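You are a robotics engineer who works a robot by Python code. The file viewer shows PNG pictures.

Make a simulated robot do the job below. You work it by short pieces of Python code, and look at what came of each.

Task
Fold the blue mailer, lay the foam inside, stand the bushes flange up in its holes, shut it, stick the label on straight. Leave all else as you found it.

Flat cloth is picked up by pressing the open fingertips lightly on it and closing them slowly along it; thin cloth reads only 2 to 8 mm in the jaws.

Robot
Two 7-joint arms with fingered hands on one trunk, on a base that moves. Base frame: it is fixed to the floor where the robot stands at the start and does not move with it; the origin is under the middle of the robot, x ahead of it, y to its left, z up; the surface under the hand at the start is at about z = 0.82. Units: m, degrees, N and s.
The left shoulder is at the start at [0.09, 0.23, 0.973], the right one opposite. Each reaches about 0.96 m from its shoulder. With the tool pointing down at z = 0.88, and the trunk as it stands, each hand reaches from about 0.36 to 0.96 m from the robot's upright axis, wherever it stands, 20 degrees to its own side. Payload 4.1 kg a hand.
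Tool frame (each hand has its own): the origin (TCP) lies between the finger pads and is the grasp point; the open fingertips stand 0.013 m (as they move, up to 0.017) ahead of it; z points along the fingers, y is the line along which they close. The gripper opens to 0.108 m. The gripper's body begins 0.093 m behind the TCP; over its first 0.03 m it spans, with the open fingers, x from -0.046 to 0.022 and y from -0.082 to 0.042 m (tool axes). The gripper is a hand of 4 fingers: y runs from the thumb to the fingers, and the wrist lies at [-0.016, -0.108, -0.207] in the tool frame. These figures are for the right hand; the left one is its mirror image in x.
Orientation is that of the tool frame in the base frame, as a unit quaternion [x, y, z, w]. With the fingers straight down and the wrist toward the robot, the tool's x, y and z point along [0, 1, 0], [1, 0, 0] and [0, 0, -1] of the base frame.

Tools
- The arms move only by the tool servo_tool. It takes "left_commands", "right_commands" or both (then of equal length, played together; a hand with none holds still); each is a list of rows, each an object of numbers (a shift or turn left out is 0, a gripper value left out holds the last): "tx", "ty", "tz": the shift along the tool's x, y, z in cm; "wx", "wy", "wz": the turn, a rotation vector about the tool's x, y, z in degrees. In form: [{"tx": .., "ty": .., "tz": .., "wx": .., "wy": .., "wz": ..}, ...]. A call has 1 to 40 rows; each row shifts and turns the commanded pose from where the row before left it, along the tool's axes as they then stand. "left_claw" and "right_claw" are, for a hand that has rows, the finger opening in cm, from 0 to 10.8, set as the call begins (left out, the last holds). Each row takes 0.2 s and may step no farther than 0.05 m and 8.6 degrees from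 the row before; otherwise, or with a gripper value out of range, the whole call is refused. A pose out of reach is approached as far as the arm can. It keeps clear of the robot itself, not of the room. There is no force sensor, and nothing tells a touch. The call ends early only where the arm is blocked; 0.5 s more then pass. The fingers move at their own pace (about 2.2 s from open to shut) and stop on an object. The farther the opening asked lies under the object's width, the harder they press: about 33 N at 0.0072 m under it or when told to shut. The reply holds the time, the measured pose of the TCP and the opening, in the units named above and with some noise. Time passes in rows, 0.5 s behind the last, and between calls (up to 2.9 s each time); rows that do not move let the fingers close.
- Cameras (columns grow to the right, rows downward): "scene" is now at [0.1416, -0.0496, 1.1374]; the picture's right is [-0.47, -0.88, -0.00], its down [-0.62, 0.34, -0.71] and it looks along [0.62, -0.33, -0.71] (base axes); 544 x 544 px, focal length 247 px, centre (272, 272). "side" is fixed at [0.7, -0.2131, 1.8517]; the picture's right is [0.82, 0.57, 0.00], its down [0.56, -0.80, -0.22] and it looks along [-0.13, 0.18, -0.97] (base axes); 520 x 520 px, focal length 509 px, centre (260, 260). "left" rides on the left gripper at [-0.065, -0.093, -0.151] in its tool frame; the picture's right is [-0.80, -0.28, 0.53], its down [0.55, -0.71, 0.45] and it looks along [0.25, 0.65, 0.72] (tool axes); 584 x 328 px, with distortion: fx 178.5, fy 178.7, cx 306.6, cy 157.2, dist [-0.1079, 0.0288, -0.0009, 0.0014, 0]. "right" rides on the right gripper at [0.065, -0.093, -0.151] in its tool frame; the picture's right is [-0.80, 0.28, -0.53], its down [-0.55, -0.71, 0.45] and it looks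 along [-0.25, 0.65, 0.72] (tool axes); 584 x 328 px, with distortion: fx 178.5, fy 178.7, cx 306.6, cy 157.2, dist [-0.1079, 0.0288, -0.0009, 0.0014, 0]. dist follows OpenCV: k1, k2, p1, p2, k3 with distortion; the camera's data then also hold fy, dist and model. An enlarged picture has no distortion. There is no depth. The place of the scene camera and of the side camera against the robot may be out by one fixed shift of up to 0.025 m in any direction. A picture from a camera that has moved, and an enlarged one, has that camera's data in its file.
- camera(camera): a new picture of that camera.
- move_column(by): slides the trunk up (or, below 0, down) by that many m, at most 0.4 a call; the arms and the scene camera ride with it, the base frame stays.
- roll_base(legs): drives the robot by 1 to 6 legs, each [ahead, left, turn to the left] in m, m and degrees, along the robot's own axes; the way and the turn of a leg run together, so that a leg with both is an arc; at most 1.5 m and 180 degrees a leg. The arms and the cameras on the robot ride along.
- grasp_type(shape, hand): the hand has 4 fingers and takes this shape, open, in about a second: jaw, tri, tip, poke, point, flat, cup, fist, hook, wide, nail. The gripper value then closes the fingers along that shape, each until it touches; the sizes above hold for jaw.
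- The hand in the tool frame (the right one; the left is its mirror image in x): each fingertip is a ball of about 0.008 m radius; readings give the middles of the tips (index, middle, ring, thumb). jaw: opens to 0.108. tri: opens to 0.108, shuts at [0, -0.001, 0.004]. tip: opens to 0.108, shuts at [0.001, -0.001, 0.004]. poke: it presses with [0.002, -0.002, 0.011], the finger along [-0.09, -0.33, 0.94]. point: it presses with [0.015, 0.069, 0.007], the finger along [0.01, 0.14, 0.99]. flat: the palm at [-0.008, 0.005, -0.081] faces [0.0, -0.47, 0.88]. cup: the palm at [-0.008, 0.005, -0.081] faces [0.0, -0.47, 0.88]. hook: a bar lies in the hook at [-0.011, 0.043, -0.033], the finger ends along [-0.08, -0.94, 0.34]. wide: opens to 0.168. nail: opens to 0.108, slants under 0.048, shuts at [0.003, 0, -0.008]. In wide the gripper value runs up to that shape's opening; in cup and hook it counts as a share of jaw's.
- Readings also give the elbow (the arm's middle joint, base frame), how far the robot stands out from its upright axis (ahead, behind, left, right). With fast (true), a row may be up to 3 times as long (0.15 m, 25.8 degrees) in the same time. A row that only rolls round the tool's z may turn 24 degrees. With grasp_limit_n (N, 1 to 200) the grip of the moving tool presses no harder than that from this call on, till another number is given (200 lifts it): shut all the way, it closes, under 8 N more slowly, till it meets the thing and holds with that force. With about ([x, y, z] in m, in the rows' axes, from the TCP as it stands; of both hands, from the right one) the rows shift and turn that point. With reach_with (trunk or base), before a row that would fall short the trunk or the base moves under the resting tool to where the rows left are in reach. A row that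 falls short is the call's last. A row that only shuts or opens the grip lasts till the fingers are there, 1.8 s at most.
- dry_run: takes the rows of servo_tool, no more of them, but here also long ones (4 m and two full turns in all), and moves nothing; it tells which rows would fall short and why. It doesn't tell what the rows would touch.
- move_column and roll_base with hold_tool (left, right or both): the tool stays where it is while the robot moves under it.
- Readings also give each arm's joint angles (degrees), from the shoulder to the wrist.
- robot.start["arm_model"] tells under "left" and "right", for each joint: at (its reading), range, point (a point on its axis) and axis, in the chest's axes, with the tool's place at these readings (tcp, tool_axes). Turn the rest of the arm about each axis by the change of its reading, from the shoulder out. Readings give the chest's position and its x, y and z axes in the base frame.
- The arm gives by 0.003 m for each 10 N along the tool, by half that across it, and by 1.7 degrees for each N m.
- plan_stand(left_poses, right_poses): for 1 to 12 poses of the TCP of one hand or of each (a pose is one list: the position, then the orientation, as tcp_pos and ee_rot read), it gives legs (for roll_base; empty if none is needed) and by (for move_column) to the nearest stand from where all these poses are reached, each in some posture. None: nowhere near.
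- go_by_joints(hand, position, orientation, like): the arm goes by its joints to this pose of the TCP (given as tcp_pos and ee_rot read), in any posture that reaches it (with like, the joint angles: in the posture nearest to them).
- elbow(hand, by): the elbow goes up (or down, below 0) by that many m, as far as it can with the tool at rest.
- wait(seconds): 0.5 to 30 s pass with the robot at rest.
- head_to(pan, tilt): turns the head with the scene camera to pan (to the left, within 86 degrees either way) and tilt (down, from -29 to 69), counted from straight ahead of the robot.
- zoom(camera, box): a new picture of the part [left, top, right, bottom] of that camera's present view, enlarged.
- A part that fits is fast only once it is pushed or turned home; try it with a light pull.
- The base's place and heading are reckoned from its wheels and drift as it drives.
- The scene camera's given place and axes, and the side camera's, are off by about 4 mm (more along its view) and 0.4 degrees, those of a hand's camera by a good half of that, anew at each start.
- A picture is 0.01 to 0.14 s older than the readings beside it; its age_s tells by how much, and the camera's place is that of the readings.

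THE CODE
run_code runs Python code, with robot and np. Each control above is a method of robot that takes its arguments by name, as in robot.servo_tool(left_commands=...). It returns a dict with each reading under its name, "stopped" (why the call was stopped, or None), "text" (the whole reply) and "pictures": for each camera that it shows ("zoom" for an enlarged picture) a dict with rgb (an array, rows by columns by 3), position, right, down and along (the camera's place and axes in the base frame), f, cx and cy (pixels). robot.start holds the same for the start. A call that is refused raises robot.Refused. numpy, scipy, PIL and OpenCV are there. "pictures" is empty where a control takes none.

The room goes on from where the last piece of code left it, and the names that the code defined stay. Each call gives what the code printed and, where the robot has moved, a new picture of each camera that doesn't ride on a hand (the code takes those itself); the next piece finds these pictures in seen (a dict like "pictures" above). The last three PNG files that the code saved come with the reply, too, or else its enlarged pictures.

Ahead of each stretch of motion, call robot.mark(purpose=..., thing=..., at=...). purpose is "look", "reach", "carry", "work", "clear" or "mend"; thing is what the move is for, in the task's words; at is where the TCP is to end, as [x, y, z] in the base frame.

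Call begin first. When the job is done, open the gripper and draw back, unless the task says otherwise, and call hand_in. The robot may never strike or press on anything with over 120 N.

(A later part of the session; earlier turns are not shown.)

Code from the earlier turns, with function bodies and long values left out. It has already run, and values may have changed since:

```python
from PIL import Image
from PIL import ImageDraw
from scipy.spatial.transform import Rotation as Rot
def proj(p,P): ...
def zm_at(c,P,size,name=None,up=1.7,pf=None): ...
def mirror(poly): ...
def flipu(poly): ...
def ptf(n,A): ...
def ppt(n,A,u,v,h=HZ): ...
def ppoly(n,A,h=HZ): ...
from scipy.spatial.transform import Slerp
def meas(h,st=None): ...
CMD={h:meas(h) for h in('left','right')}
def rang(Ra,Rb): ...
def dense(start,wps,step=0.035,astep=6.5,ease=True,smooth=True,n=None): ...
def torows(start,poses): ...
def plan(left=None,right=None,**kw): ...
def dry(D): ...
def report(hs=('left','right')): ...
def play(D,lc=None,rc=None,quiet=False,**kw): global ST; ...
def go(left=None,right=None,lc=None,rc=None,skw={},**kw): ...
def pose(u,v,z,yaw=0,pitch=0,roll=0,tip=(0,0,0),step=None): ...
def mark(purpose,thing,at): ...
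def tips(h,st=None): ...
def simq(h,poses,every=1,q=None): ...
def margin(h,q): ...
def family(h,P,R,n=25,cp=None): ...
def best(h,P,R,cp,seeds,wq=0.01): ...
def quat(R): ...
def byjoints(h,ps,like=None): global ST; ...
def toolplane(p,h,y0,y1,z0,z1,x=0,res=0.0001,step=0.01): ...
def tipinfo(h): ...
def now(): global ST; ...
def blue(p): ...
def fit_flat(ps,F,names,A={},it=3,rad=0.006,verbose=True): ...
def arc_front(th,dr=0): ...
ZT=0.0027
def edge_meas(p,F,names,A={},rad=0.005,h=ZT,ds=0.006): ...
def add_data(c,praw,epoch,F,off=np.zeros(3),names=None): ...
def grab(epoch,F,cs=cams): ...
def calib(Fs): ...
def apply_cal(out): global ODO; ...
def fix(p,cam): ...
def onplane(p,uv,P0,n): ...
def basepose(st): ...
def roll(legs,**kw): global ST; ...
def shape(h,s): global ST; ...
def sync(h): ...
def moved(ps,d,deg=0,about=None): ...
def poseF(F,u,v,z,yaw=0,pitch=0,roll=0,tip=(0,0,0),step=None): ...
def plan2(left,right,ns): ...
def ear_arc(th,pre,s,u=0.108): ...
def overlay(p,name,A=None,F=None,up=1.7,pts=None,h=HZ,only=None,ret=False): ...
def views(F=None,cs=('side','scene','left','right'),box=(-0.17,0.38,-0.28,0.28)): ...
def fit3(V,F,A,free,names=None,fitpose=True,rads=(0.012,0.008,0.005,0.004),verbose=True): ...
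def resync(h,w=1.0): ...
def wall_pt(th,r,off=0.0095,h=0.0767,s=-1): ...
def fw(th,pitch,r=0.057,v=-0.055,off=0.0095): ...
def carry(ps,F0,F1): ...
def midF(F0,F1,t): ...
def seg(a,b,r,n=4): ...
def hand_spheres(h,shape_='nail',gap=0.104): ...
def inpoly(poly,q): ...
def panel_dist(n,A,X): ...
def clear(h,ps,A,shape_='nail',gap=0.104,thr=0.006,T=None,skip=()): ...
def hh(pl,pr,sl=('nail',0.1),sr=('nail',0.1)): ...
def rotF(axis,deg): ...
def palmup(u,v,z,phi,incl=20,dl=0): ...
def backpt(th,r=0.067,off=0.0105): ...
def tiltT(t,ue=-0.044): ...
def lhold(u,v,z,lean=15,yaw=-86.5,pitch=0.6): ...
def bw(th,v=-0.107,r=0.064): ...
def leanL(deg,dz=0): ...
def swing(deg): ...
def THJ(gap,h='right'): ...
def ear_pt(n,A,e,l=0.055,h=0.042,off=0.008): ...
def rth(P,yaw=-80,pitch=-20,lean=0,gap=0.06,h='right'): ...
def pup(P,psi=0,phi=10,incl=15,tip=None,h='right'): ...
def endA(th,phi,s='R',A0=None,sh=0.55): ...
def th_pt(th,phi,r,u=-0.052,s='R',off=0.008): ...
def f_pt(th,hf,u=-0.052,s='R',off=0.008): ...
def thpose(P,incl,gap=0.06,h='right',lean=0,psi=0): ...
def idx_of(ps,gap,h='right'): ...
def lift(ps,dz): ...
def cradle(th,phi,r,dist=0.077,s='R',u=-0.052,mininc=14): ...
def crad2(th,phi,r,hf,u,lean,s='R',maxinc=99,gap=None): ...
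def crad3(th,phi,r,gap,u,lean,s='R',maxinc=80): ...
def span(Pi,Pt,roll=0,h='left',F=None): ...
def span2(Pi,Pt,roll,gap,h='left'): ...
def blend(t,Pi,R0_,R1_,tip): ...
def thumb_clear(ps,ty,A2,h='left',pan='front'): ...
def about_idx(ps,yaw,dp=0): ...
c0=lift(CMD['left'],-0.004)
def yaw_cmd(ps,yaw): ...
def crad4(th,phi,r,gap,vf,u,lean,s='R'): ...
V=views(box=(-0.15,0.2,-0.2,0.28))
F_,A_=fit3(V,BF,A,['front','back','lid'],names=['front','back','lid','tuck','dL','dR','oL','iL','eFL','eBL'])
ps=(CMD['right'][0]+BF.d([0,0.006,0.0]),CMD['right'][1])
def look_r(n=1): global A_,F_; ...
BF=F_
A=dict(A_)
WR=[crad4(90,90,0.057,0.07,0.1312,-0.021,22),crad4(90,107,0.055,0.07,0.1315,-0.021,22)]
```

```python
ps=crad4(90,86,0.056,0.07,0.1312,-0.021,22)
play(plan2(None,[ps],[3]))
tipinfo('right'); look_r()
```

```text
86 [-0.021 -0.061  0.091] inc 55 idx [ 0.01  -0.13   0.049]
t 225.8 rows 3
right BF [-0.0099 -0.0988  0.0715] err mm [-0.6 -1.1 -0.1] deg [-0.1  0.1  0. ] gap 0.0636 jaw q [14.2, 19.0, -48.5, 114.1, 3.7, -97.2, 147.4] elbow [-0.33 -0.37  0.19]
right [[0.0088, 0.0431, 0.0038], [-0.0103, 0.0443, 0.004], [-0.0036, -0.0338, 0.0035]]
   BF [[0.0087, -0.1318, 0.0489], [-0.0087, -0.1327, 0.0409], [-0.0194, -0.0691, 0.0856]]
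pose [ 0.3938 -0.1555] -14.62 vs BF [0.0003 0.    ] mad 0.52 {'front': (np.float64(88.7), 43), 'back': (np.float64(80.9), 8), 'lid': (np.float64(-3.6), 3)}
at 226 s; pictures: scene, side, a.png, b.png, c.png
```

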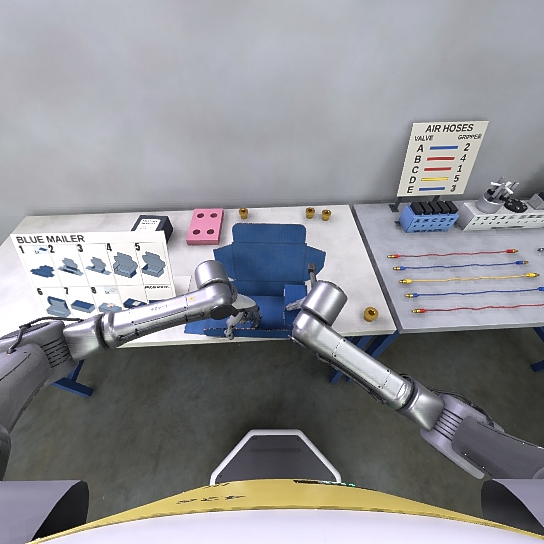

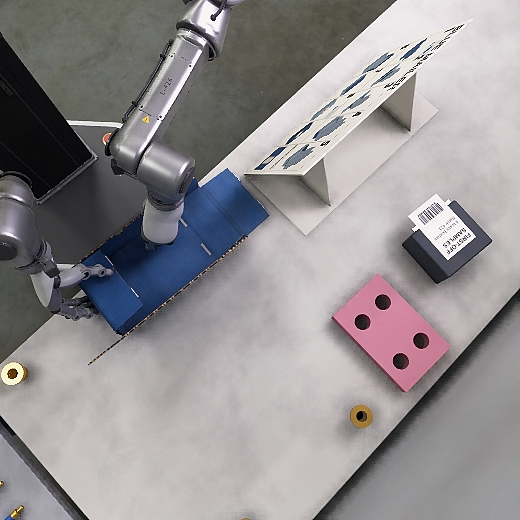

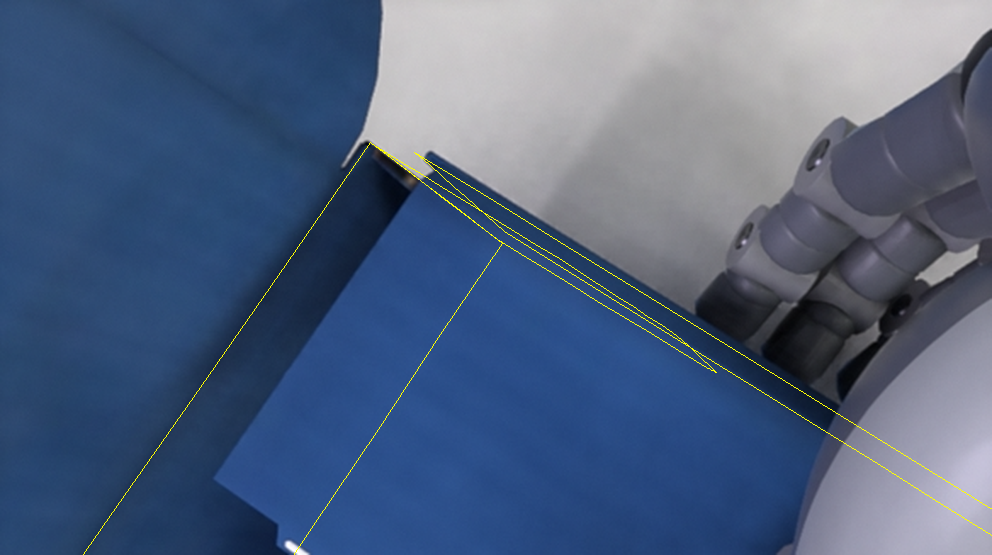

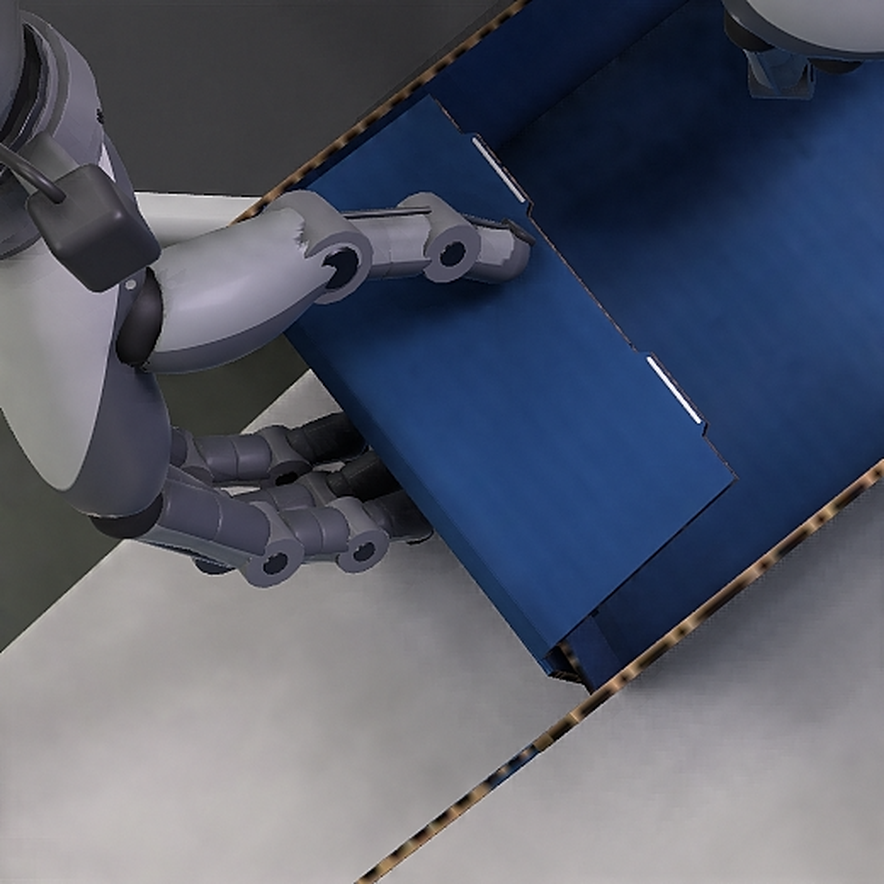

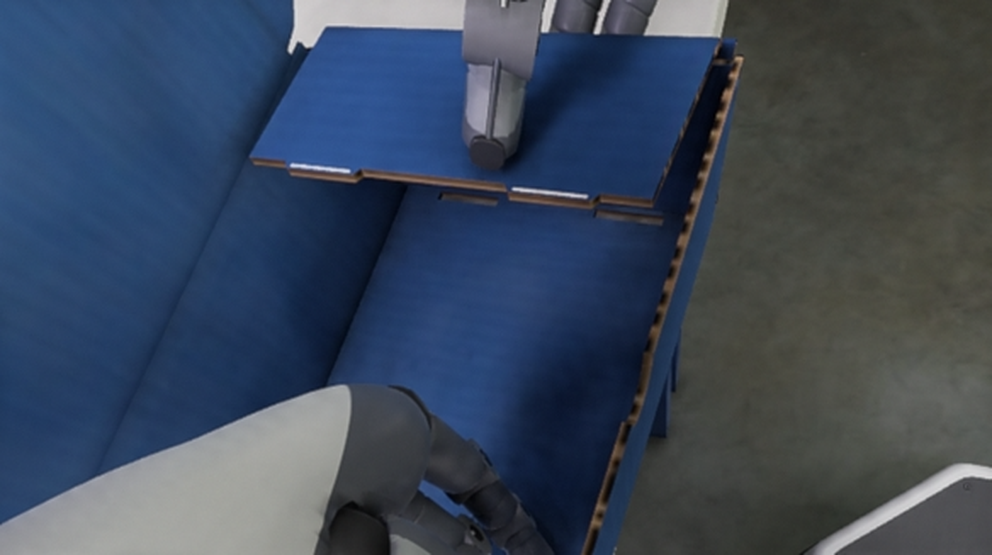

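```python
ST=robot.wait(seconds=1.0); report(['right']); tipinfo('right'); look_r()
```

```text
right BF [-0.009  -0.0965  0.0707] err mm [ 0.3  1.2 -0.9] deg [-0.   0.3 -0. ] gap 0.0721 jaw q [14.2, 19.0, -48.5, 114.1, 3.7, -97.1, 147.4] elbow [-0.33 -0.37  0.19]
right [[0.0094, 0.0427, 0.005], [-0.0081, 0.0428, 0.0036], [-0.006, -0.0426, 0.003]]
   BF [[0.0104, -0.1285, 0.0477], [-0.0062, -0.1294, 0.042], [-0.0229, -0.0599, 0.0889]]
pose [ 0.3938 -0.1556] -14.63 vs BF [ 0.0002 -0.0001] mad 0.49 {'front': (np.float64(88.8), 43), 'back': (np.float64(80.6), 6), 'lid': (np.float64(-3.3), 2)}
at 227 s; pictures: scene, side, a.png, b.png, c.png
```

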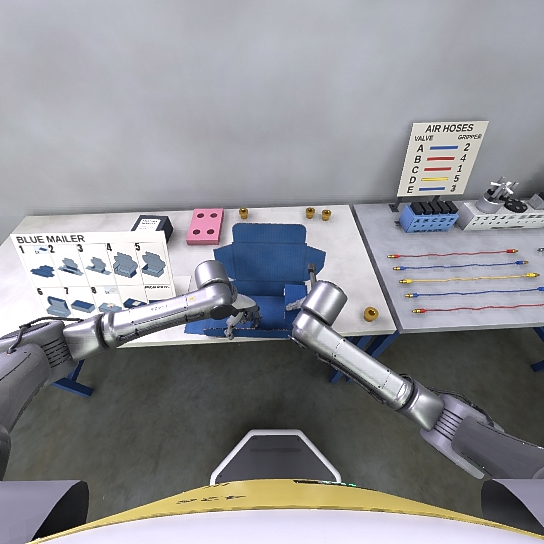

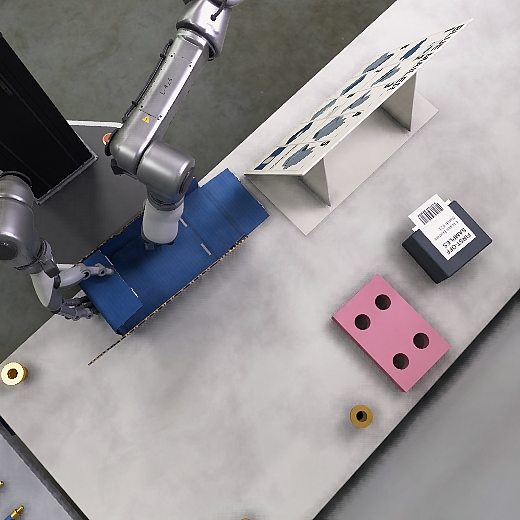

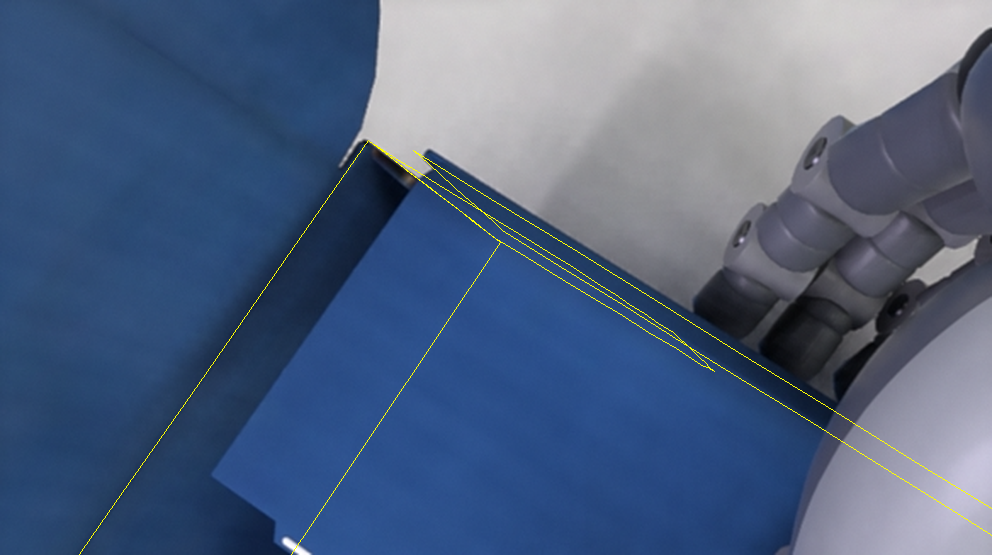

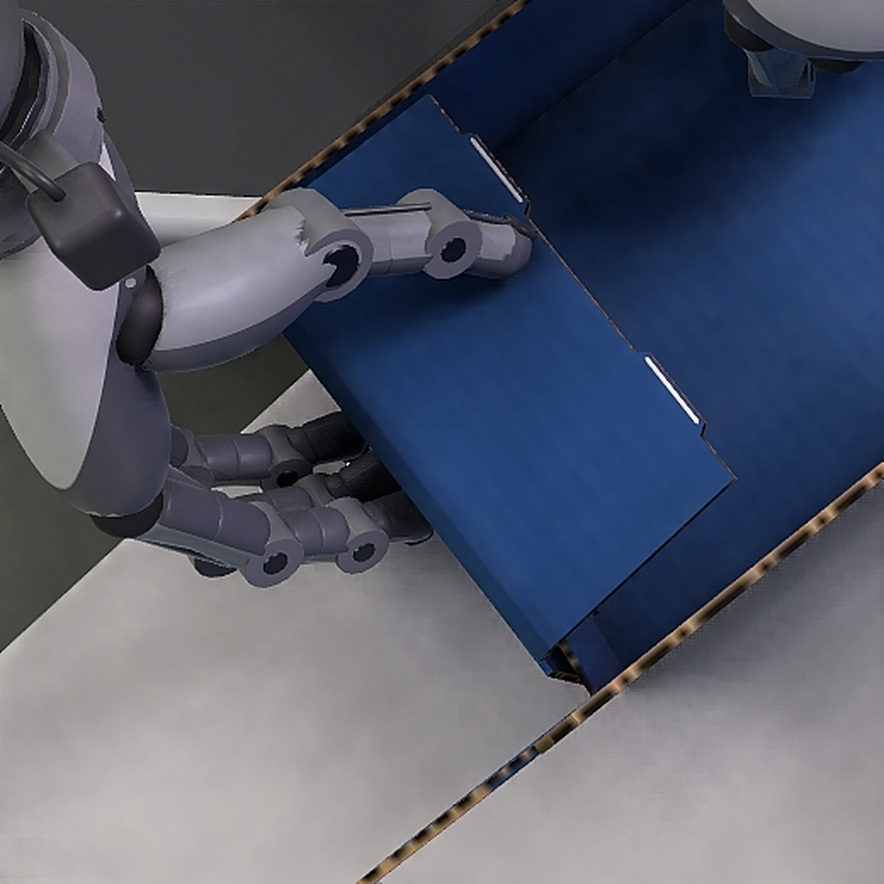

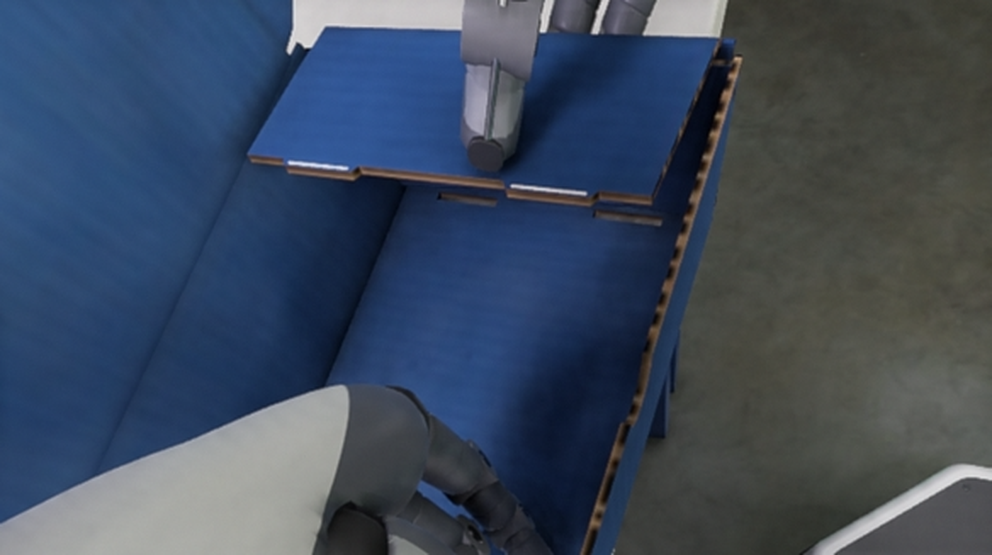

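```python
def ear_ov(c,P,size,n,es,name,A0,F0):
    p=zm_at(c,F0.w(P),size); up=1.7
    im=Image.fromarray(np.asarray(p['rgb']).astype('uint8')); im=im.resize((int(im.width*up),int(im.height*up)),Image.LANCZOS); im=Image.fromarray(np.clip((np.asarray(im)/255.)**0.6*255,0,255).astype('uint8')); d=ImageDraw.Draw(im)
    for e,col in zip(es,('yellow','red','lime')):
        poly=F0.w(ppoly(n,{**A0,n:e},ZT)); d.line([tuple(x) for x in proj(p,np.vstack([poly,poly[:1]]))*up],fill=col,width=1)
    im.save(name)
ear_ov('right',[0.075,-0.115,0.068],0.035,'eBR',(90,100,110),'a.png',A_,F_)
ear_ov('side',[0.075,-0.115,0.06],0.07,'eBR',(90,100,110),'b.png',A_,F_)
ear_ov('scene',[0.075,-0.115,0.068],0.05,'eBR',(90,100,110),'c.png',A_,F_)
```

```text
at 227 s; pictures: a.png, b.png, c.png
```

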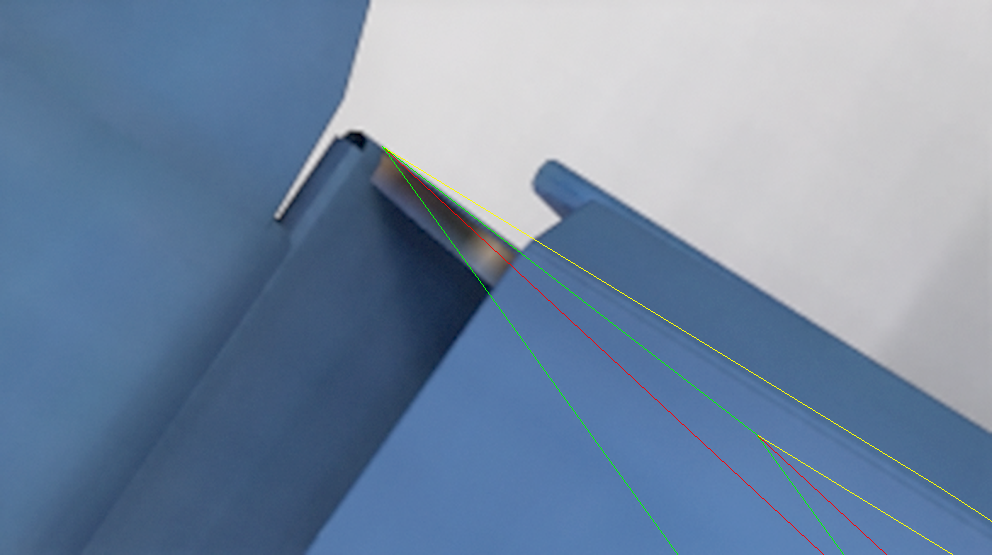

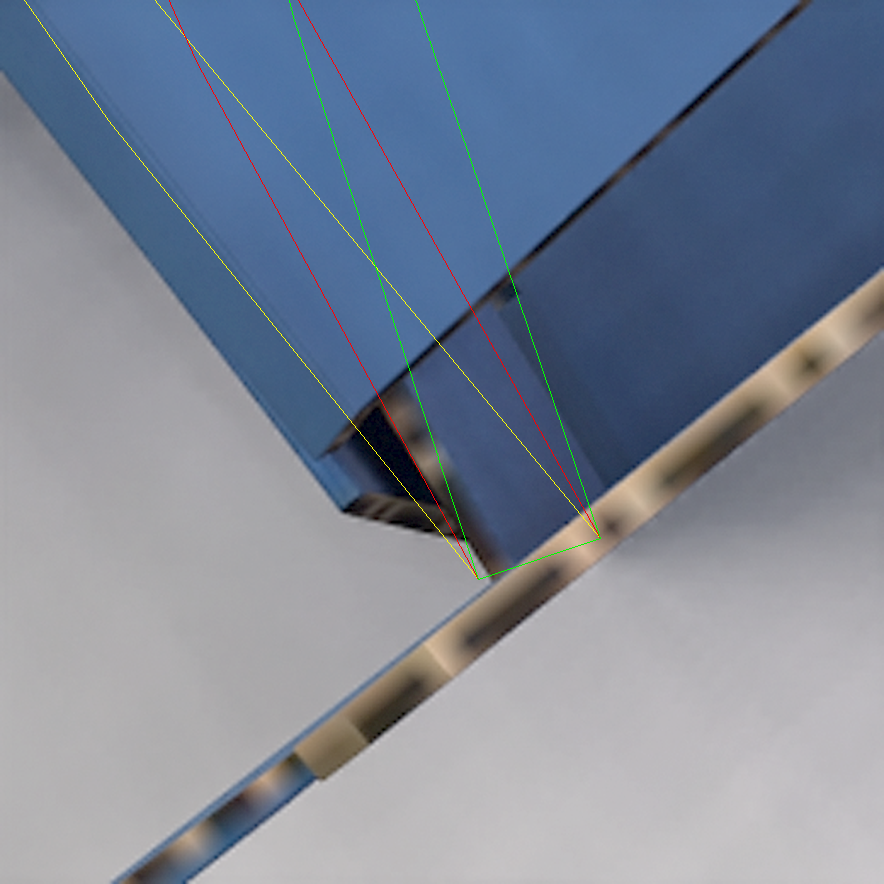

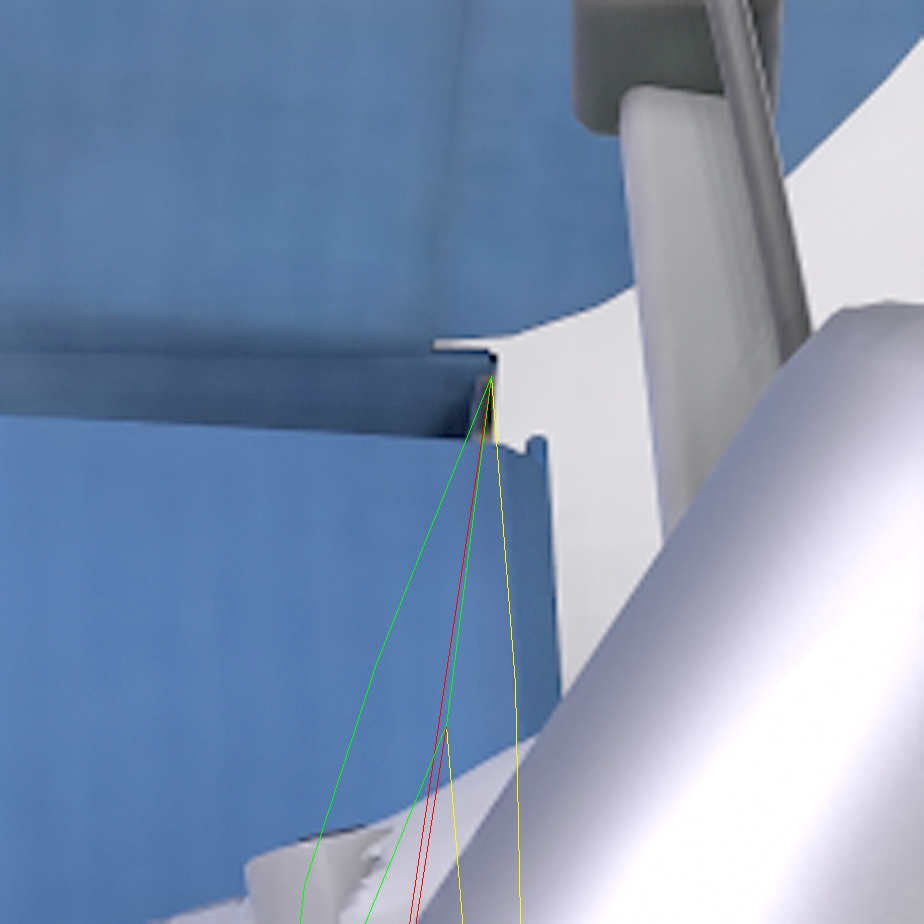

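```python
BF=F_; A={**A_,**endA(88,90),'front':88,'back':80.6,'lid':-3.3,'eFR':91,'eBR':97}
ti=np.array([0,0.037,-0.001])
Rl=CMD['left'][1]
def lidpt(A0,v=0.05,dn=0.016,off=0.0085): return ppt('tuck',A0,0.358-dn,v,-off)
P0=lidpt(A); P1=lidpt({**A,'back':89.5,'lid':1.5,'tuck':0.5}); print(P0,P1)
Rh=rotF([0,0,1],15)@Rl
def lp(P,R): return (BF.w(P)-R@ti,R)
Rm=Slerp([0,1],Rot.from_matrix([Rl,Rh]))(0.5).as_matrix()
WL=[lp([-0.056,0.05,0.05],Rl)+(0.025,),lp([-0.04,0.05,0.14],Rl),lp([0.04,0.05,0.28],Rm),lp([0.12,0.05,0.312],Rh),lp([P0[0]+0.016,0.05,0.295],Rh)+(0.025,),lp([P0[0]+0.010,0.05,P0[2]],Rh)+(0.02,),lp(P1,Rh)+(0.018,)]
D=plan(left=WL,step=0.045)
for i,pl in enumerate(D['left']):
    print(i,BF.l(pl[0]+pl[1]@ti).round(3),clear('left',pl,A,'nail',0.062,0.008),hh(pl,meas('right'),('nail',0.062),('jaw',0.07)))
print(clear('left',WL[-1],{**A,'back':89.5,'lid':1.5},'nail',0.062,0.01))
q=simq('left',D['left'],4)
print(robot.dry_run(left_commands=torows(CMD['left'],D['left']))['text'][:200])
```

```text
[0.1421 0.05   0.2598] [0.0847 0.05   0.2683]
0 [-0.055  0.05   0.013] [('index', 'table', 0), ('index', 'floor', -3), ('thumb', 'front', -6), ('thumb', 'eFL', 5)] 78
1 [-0.056  0.05   0.039] [('thumb', 'front', 6)] 79
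2 [-0.054  0.05   0.073] [] 81
3 [-0.045  0.05   0.12 ] [] 95
4 [-0.033  0.05   0.163] [] 111
5 [-0.014  0.05   0.206] [] 119
6 [0.009 0.05  0.246] [] 127
7 [0.037 0.05  0.277] [] 137
8 [0.077 0.05  0.3  ] [] 155
9 [0.119 0.05  0.312] [] 182
10 [0.148 0.05  0.305] [] 201
11 [0.158 0.05  0.291] [] 206
12 [0.155 0.05  0.266] [] 203
13 [0.149 0.05  0.26 ] [('index', 'tuck', 8)] 200
14 [0.137 0.05  0.26 ] [('index', 'tuck', -4)] 191
15 [0.119 0.05  0.262] [('index', 'tuck', -6), ('curled', 'tuck', 7)] 179
16 [0.096 0.05  0.266] [] 165
17 [0.085 0.05  0.268] [] 158
[('index', 'tuck', -1)]
0 [ 35.  38. -64. 108.  54. -72.  25.] 0.0 0.0 elb [-0.24  0.4   0.3 ] wr [-0.04  0.13  0.25]
4 [ 45.  43. -56. 120.  67. -84.  33.] 0.0 0.0 elb [-0.2   0.42  0.36] wr [-0.02  0.13  0.4 ]
8 [ 62.  41. -47. 106.  80. -92.  37.] 0.0 0.0 elb [-0.13  0.38  0.45] wr [0.08 0.13 0.54]
12 [ 65.  35. -50.  87.  77. -88.  29.] 0.0 0.0 elb [-0.11  0.34  0.45] wr [0.15 0.13 0.51]
16 [ 60.  39. -49. 102.  76. -89.  38.] 0.0 0.0 elb [-0.14  0.38  0.43] wr [0.09 0.13 0.51]
17 [ 59.  40. -49. 105.  76. -89.  39.] 0.0 0.0 elb [-0.14  0.38  0.43] wr [0.08 0.13 0.51]
every row is in reach
left fingertips at the last pose, as now bent (base frame): [[0.488, -0.129, 1.087], [0.491, -0.102, 1.148], [0.505, -0.088, 1.152], [0.444, -0.074, 1.12]]
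at 227 s; pictures: scene, side
```

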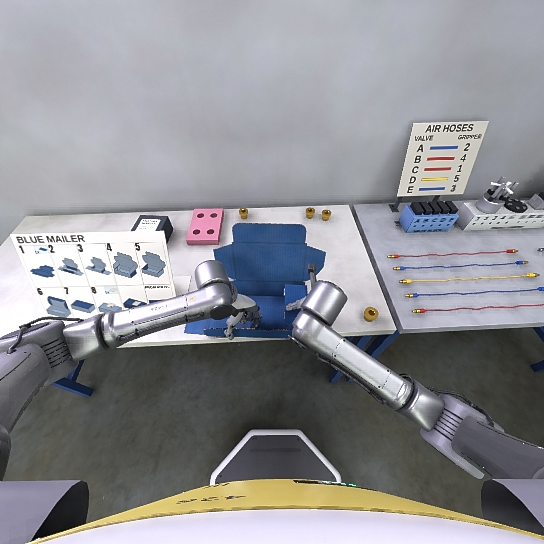

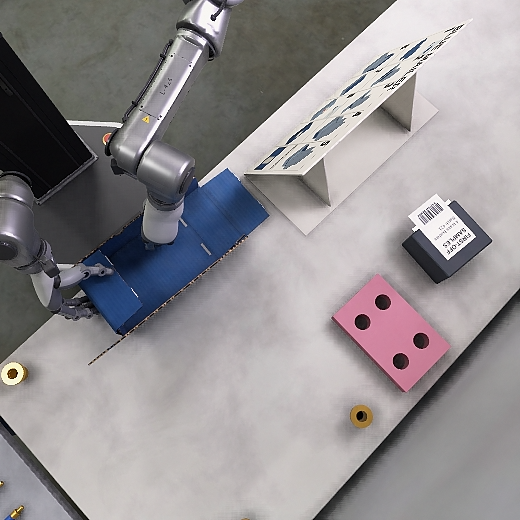

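```python
l0=yaw_cmd(c0,-22); Rh=l0[1]
WL=[l0,lp([-0.056,0.05,0.05],Rh)+(0.025,),lp([-0.04,0.05,0.14],Rh),lp([0.04,0.05,0.28],Rh),lp([0.12,0.05,0.312],Rh),lp([P0[0]+0.016,0.05,0.295],Rh)+(0.025,),lp([P0[0]+0.010,0.05,P0[2]],Rh)+(0.02,),lp(P1,Rh)+(0.016,)]
D=plan(left=WL,step=0.044)
D['right']=[lift(CMD['right'],-0.002),lift(CMD['right'],-0.004)]
mark('work','mailer: back wall',WL[-1][0])
play(D)
tipinfo('left'); tipinfo('right'); A.update(back=88,lid=1,front=84); look_r(); zm_at('scene',BF.w([0.03,0,0.1]),0.45,'b.png')
```

```text
t 232.7 rows 21
left BF [0.0557 0.0664 0.2834] err mm [ 0.2 -0.9  0.3] deg [ 0.1 -0.1  0.3] gap 0.0623 nail q [56.5, 38.9, -45.3, 107.1, 73.4, -92.6, 42.0] elbow [-0.14  0.38  0.41]
right BF [-0.0096 -0.0962  0.0667] err mm [ 0.   1.3 -0.9] deg [0.1 0.2 0. ] gap 0.0712 jaw q [13.7, 19.0, -48.7, 114.1, 3.2, -96.7, 147.4] elbow [-0.33 -0.37  0.19]
left [[-0.0001, 0.0386, -0.0007], [0.0095, -0.0044, -0.0509], [0.0043, -0.0403, -0.002]]
   BF [[0.0858, 0.0481, 0.2676], [0.0806, 0.0762, 0.328], [0.0274, 0.0893, 0.3014]]
right [[0.0094, 0.0427, 0.005], [-0.0098, 0.043, 0.0037], [-0.006, -0.0426, 0.003]]
   BF [[0.0098, -0.1282, 0.0436], [-0.0083, -0.1292, 0.0372], [-0.0234, -0.0597, 0.085]]
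pose [ 0.3928 -0.1521] -14.17 vs BF [-0.0019  0.0032] mad 0.51 {'front': (np.float64(81.1), 71), 'back': (np.float64(89.1), 51), 'lid': (np.float64(0.8), 4)}
at 233 s; pictures: scene, side, a.png, c.png, b.png
```

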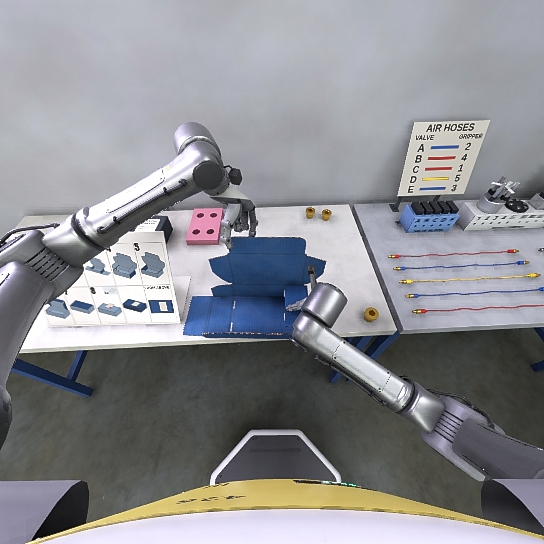

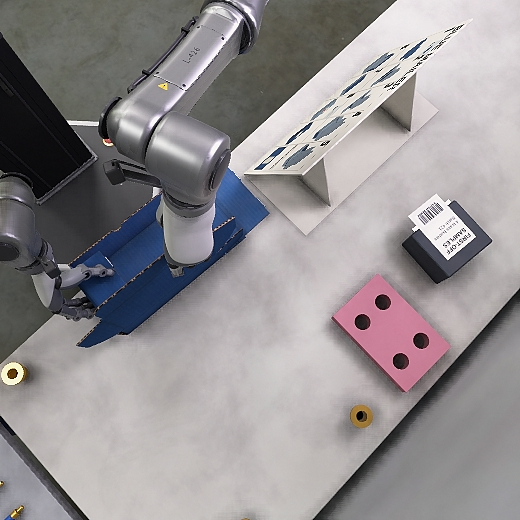

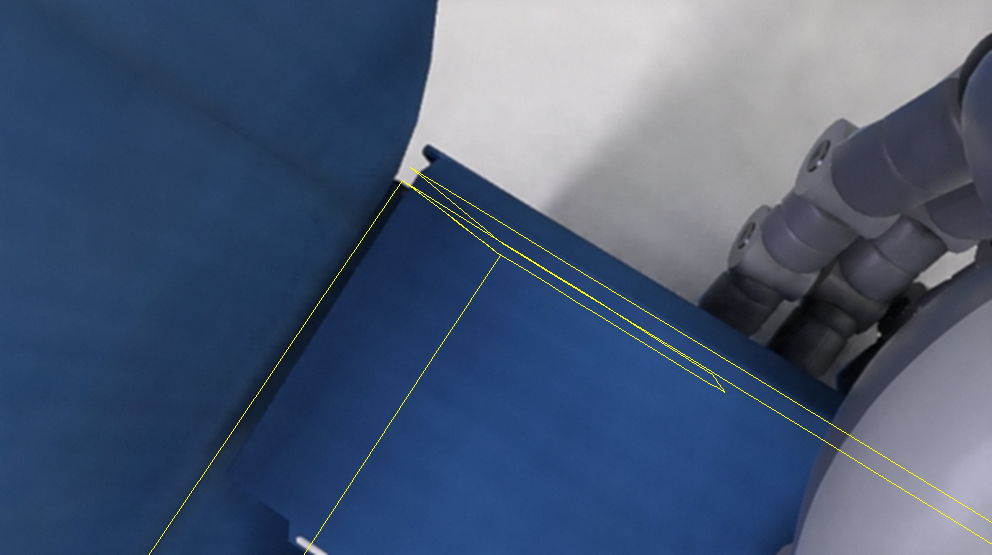

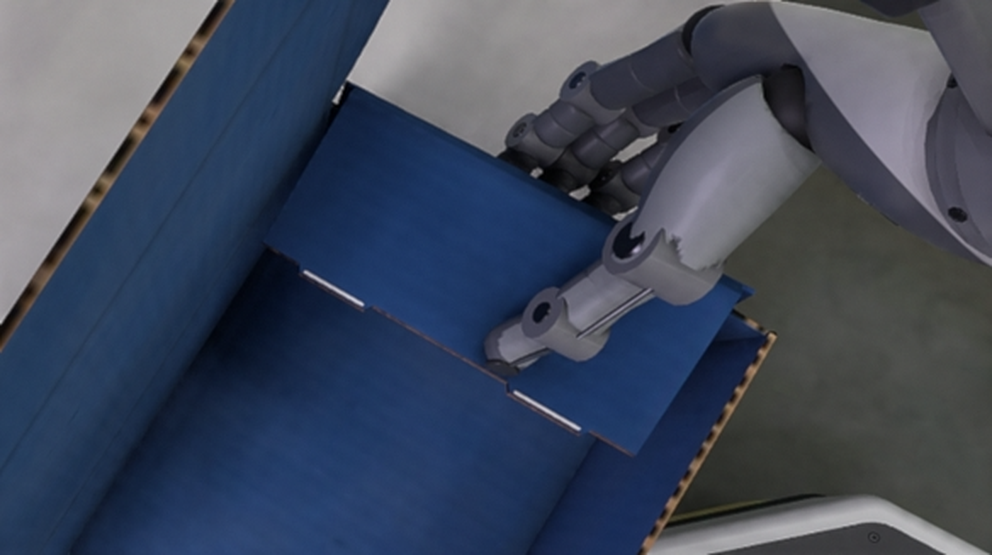

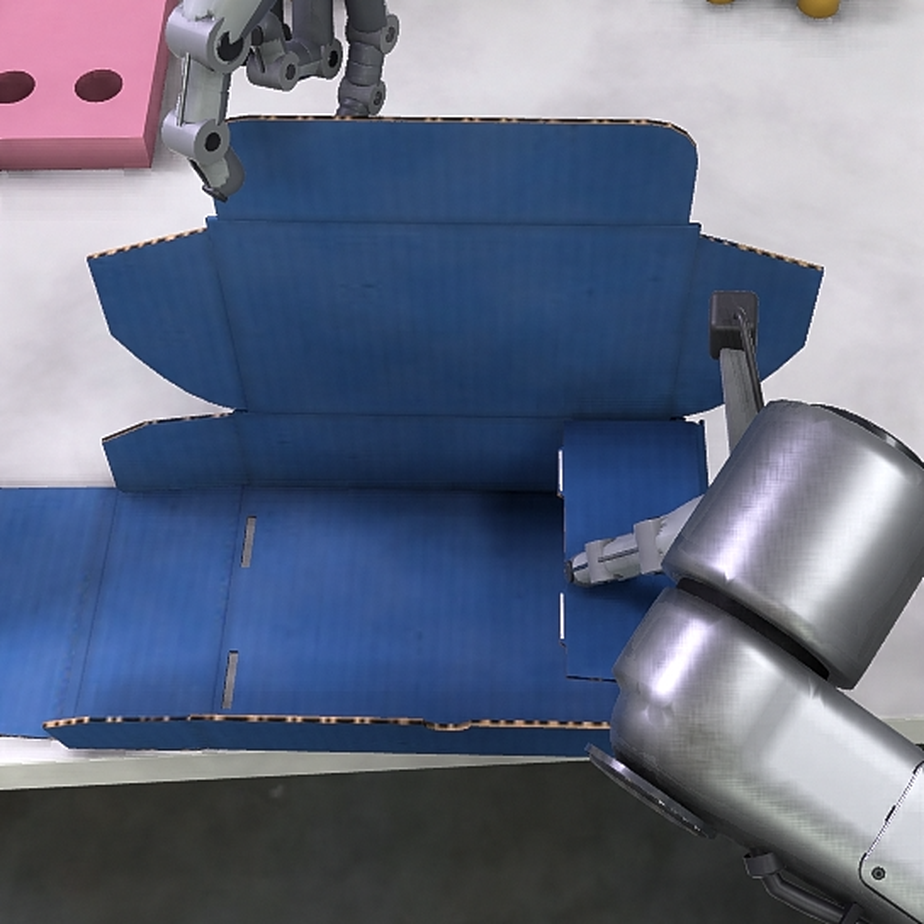

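```python
BF=F_; A=dict(A_)
WR=[crad4(88,106,0.055,0.060,0.1325,-0.021,23),crad4(88,128,0.052,0.052,0.1325,-0.021,24)]
mark('work','mailer: right inner panel',WR[-1][0])
play(plan2(None,WR,[2,2]),rc=5.2,grasp_limit_n=15)
tipinfo('right'); look_r(); zm_at('left',BF.w([0.0,-0.10,0.05]),0.2,'c.png')
```

```text
106 [-0.021 -0.062  0.072] inc 68 idx [ 0.001 -0.132  0.05 ]
128 [-0.021 -0.069  0.052] inc 69 idx [-0.001 -0.132  0.034]
t 234.0 rows 4
right BF [-0.0153 -0.1008  0.0469] err mm [0.1 0.8 2.1] deg [-0.  -0.   0.1] gap 0.0528 jaw q [14.7, 13.2, -54.2, 105.8, -9.7, -105.2, 149.9] elbow [-0.33 -0.33  0.18]
right [[0.0098, 0.031, 0.0044], [-0.0095, 0.0322, 0.0039], [-0.0035, -0.0371, 0.0039]]
   BF [[-0.0003, -0.1283, 0.0371], [-0.018, -0.1295, 0.0294], [-0.0223, -0.0646, 0.0541]]
pose [ 0.3915 -0.1512] -14.25 vs BF [-0.0015  0.0005] mad 0.45 {'front': (np.float64(82.9), 65), 'back': (np.float64(88.9), 57), 'lid': (np.float64(1.1), 2)}
at 234 s; pictures: scene, side, a.png, b.png, c.png
```

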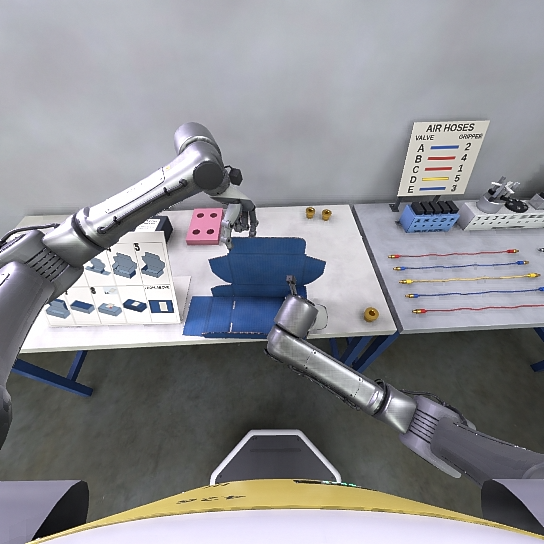

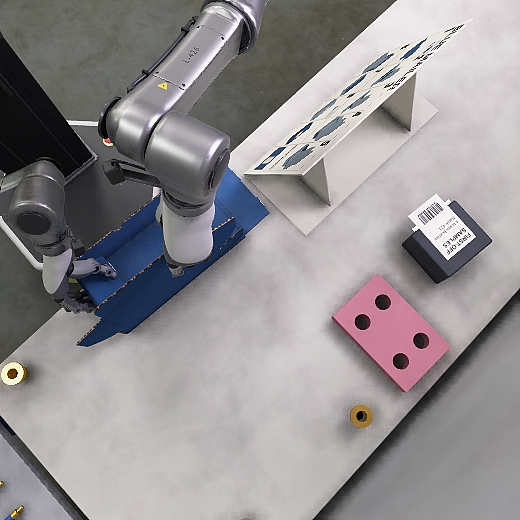

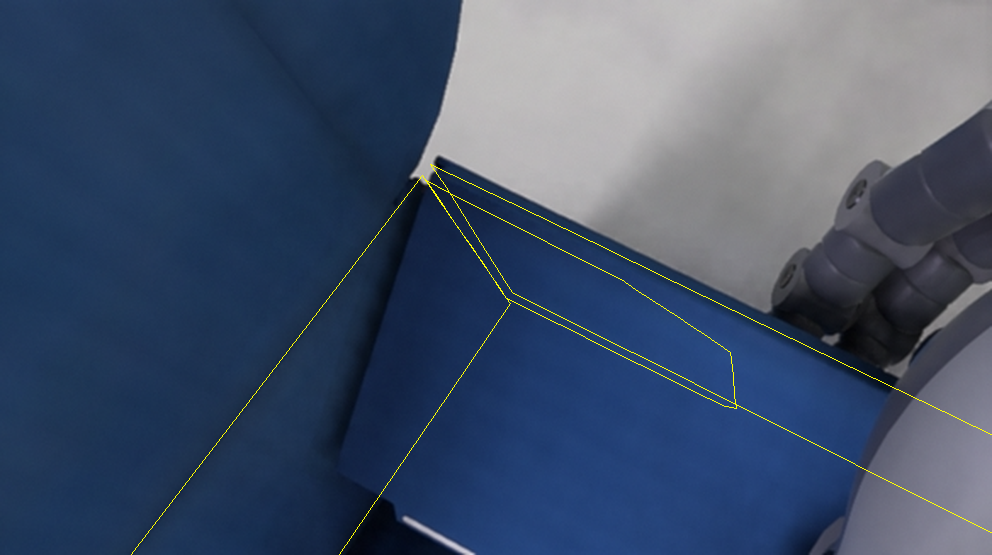

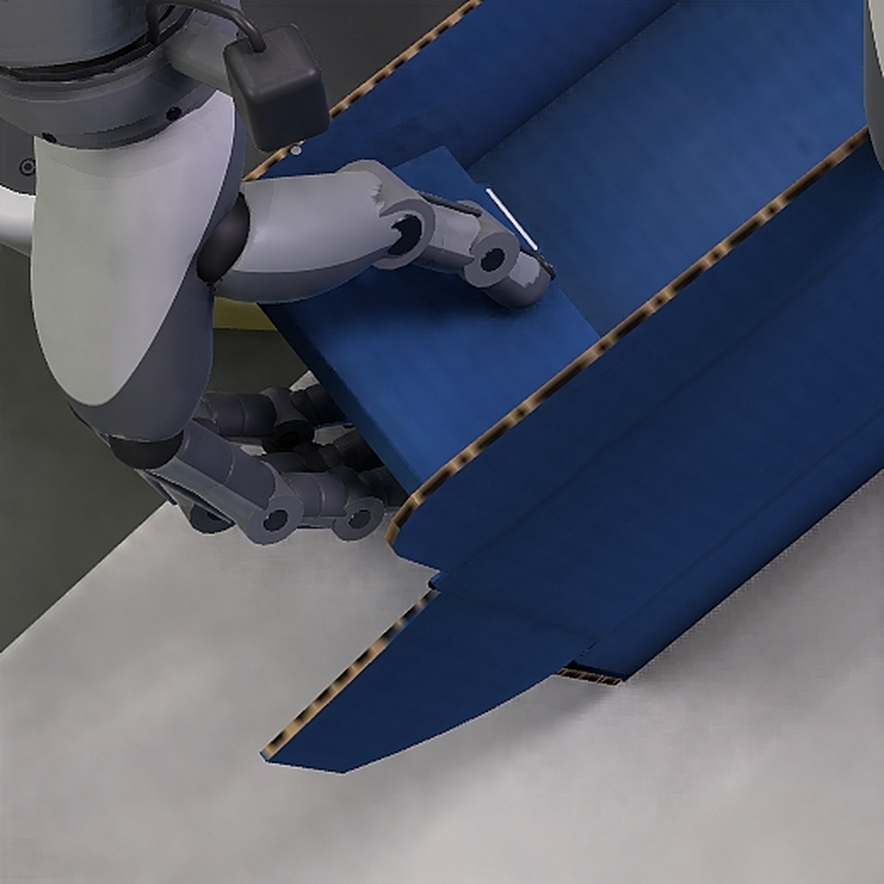

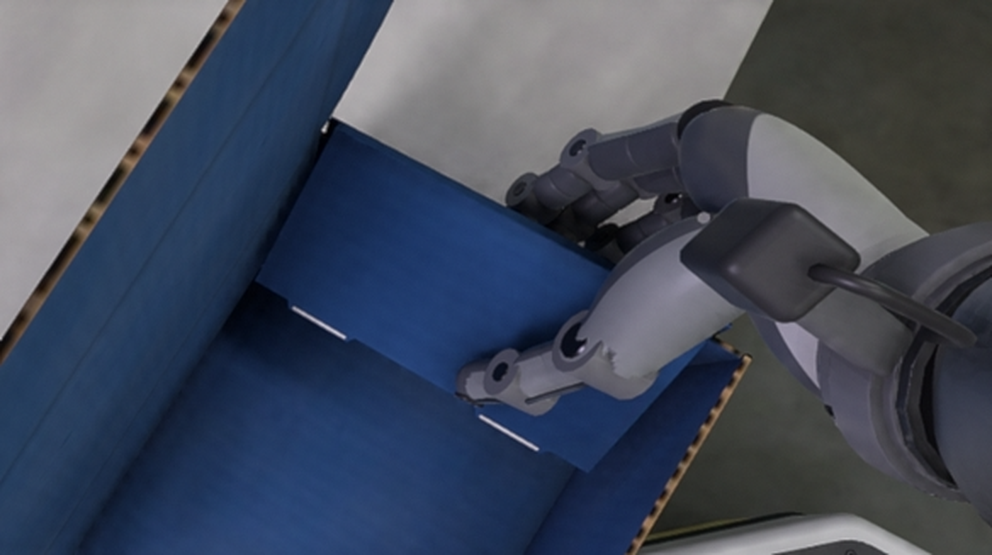

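```python
BF=F_; A=dict(A_)
def pinch(u,v,z,incl,lean,h='right',psi=0): return pup([u,v,z],psi,lean,incl,(0,0,0.004),h)
for incl,lean in((84,25),(88,25),(88,30),(90,33)):
    WR=[pinch(-0.018,-0.107,0.037,(incl+69)/2+4,lean),pinch(-0.016,-0.118,0.032,incl,lean)]
    D=plan2(None,WR,[3,3])
    A2={**endA(90,180),'front':88,'back':89,'eFR':90,'eBR':90}
    print(incl,lean,clear('right',WR[-1],A2,'jaw',0.013,0.004),hh(meas('left'),WR[-1],('nail',0.06),('jaw',0.013)))
    simq('right',D['right'],9)
    print(robot.dry_run(right_commands=torows(CMD['right'],D['right']))['text'][:120])
```

```text
84 25 [('index', 'eFR', 4), ('index', 'oR', 1), ('middle', 'eFR', 4), ('middle', 'oR', 1), ('ring', 'oR', 1), ('thumb', 'eFR', 4), ('thumb', 'sR', 3), ('thumb', 'iR', -3)] 120
0 [  15.   12.  -56.  103.  -12. -107.  151.] 0.0 0.0 elb [-0.33 -0.32  0.18] wr [-0.13 -0.06  0.25]
5 [  17.    9.  -57.   96.  -18. -113.  152.] 0.0 0.0 elb [-0.32 -0.3   0.18] wr [-0.12 -0.03  0.23]
every row is in reach
right fingertips at the last pose, as now bent (base frame): [[0.349, -0.294, 0.851], [0.332, -0.2
88 25 [('index', 'eFR', 4), ('index', 'oR', 1), ('middle', 'eFR', 4), ('middle', 'oR', 1), ('ring', 'eFR', 4), ('ring', 'oR', 1), ('thumb', 'iR', -1)] 113
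0 [  15.   12.  -56.  103.  -12. -108.  151.] 0.0 0.0 elb [-0.33 -0.32  0.18] wr [-0.13 -0.06  0.25]
5 [  14.    4.  -53.   91.  -26. -113.  147.] 0.0 0.0 elb [-0.34 -0.27  0.18] wr [-0.12 -0.02  0.22]
every row is in reach
right fingertips at the last pose, as now bent (base frame): [[0.348, -0.294, 0.853], [0.331, -0.2
88 30 [('index', 'eFR', 4), ('index', 'oR', 1), ('middle', 'eFR', 4), ('middle', 'oR', 1), ('ring', 'eFR', 4), ('ring', 'oR', 1), ('thumb', 'iR', -1)] 126
0 [  15.   12.  -56.  103.  -14. -107.  152.] 0.0 0.0 elb [-0.33 -0.32  0.18] wr [-0.13 -0.06  0.24]
5 [  16.    8.  -59.   93.  -24. -113.  156.] 0.0 0.0 elb [-0.33 -0.29  0.18] wr [-0.14 -0.02  0.21]
every row is in reach
right fingertips at the last pose, as now bent (base frame): [[0.348, -0.294, 0.854], [0.332, -0.2
90 33 [('index', 'eFR', 4), ('index', 'oR', 1), ('middle', 'eFR', 4), ('middle', 'oR', 1), ('ring', 'eFR', 4), ('ring', 'oR', 1), ('thumb', 'iR', 0)] 131
0 [  15.   12.  -57.  103.  -15. -106.  153.] 0.0 0.0 elb [-0.33 -0.32  0.18] wr [-0.14 -0.06  0.24]
5 [  16.    8.  -61.   91.  -27. -113.  158.] 0.0 0.0 elb [-0.33 -0.29  0.18] wr [-0.14 -0.01  0.2 ]
every row is in reach
right fingertips at the last pose, as now bent (base frame): [[0.347, -0.294, 0.855], [0.331, -0.2
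at 234 s; pictures: scene, side
```

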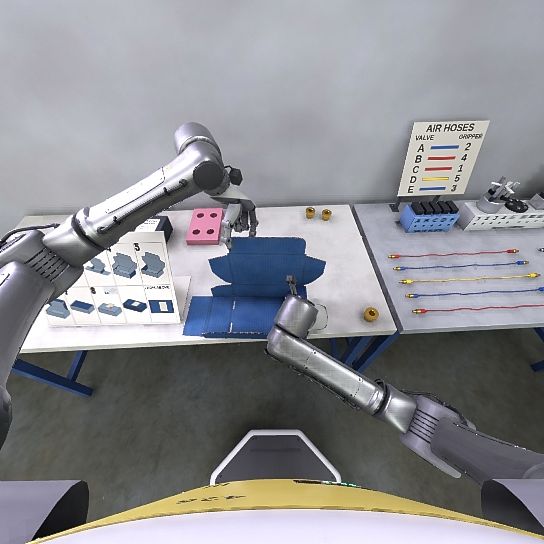

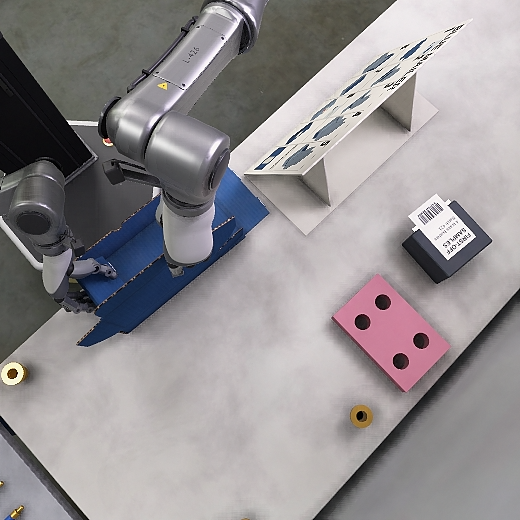

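```python
W1=pinch(-0.018,-0.110,0.037,81,26); W2=pinch(-0.016,-0.120,0.032,87,28)
mark('work','mailer: right inner panel',W2[0])
play(plan2(None,[W1],[2]),rc=3.6)
play(plan2(None,[W2,W2],[2,2]),rc=0)
tipinfo('right'); look_r(); zm_at('left',BF.w([0.0,-0.10,0.03]),0.2,'c.png'); zm_at('right',BF.w([0.03,-0.11,0.02]),0.12,'a.png')
```

```text
t 235.1 rows 2
right BF [-0.0201 -0.1101  0.0422] err mm [-0.4  0.5  1.6] deg [0.5 0.3 0.2] gap 0.0461 jaw q [16.0, 10.1, -58.1, 99.6, -17.6, -112.1, 153.2] elbow [-0.32 -0.31  0.18]
t 236.5 rows 4
right BF [-0.0191 -0.1166  0.0387] err mm [-1.2  3.6  3.2] deg [0.7 0.  0.2] gap 0.0459 jaw q [15.6, 7.8, -57.9, 94.9, -23.0, -113.6, 152.9] elbow [-0.33 -0.29  0.18]
right [[0.0094, 0.0255, 0.0045], [-0.0095, 0.028, 0.0034], [-0.0027, -0.0337, 0.0023]]
   BF [[-0.008, -0.1417, 0.0377], [-0.0251, -0.1443, 0.0296], [-0.0213, -0.0828, 0.0373]]
pose [ 0.3862 -0.1621] -13.13 vs BF [-0.0024 -0.0118] mad 0.49 {'front': (np.float64(83.1), 77), 'back': (np.float64(88.2), 57), 'lid': (np.float64(1.2), 3)}
at 236 s; pictures: scene, side, b.png, c.png, a.png
```

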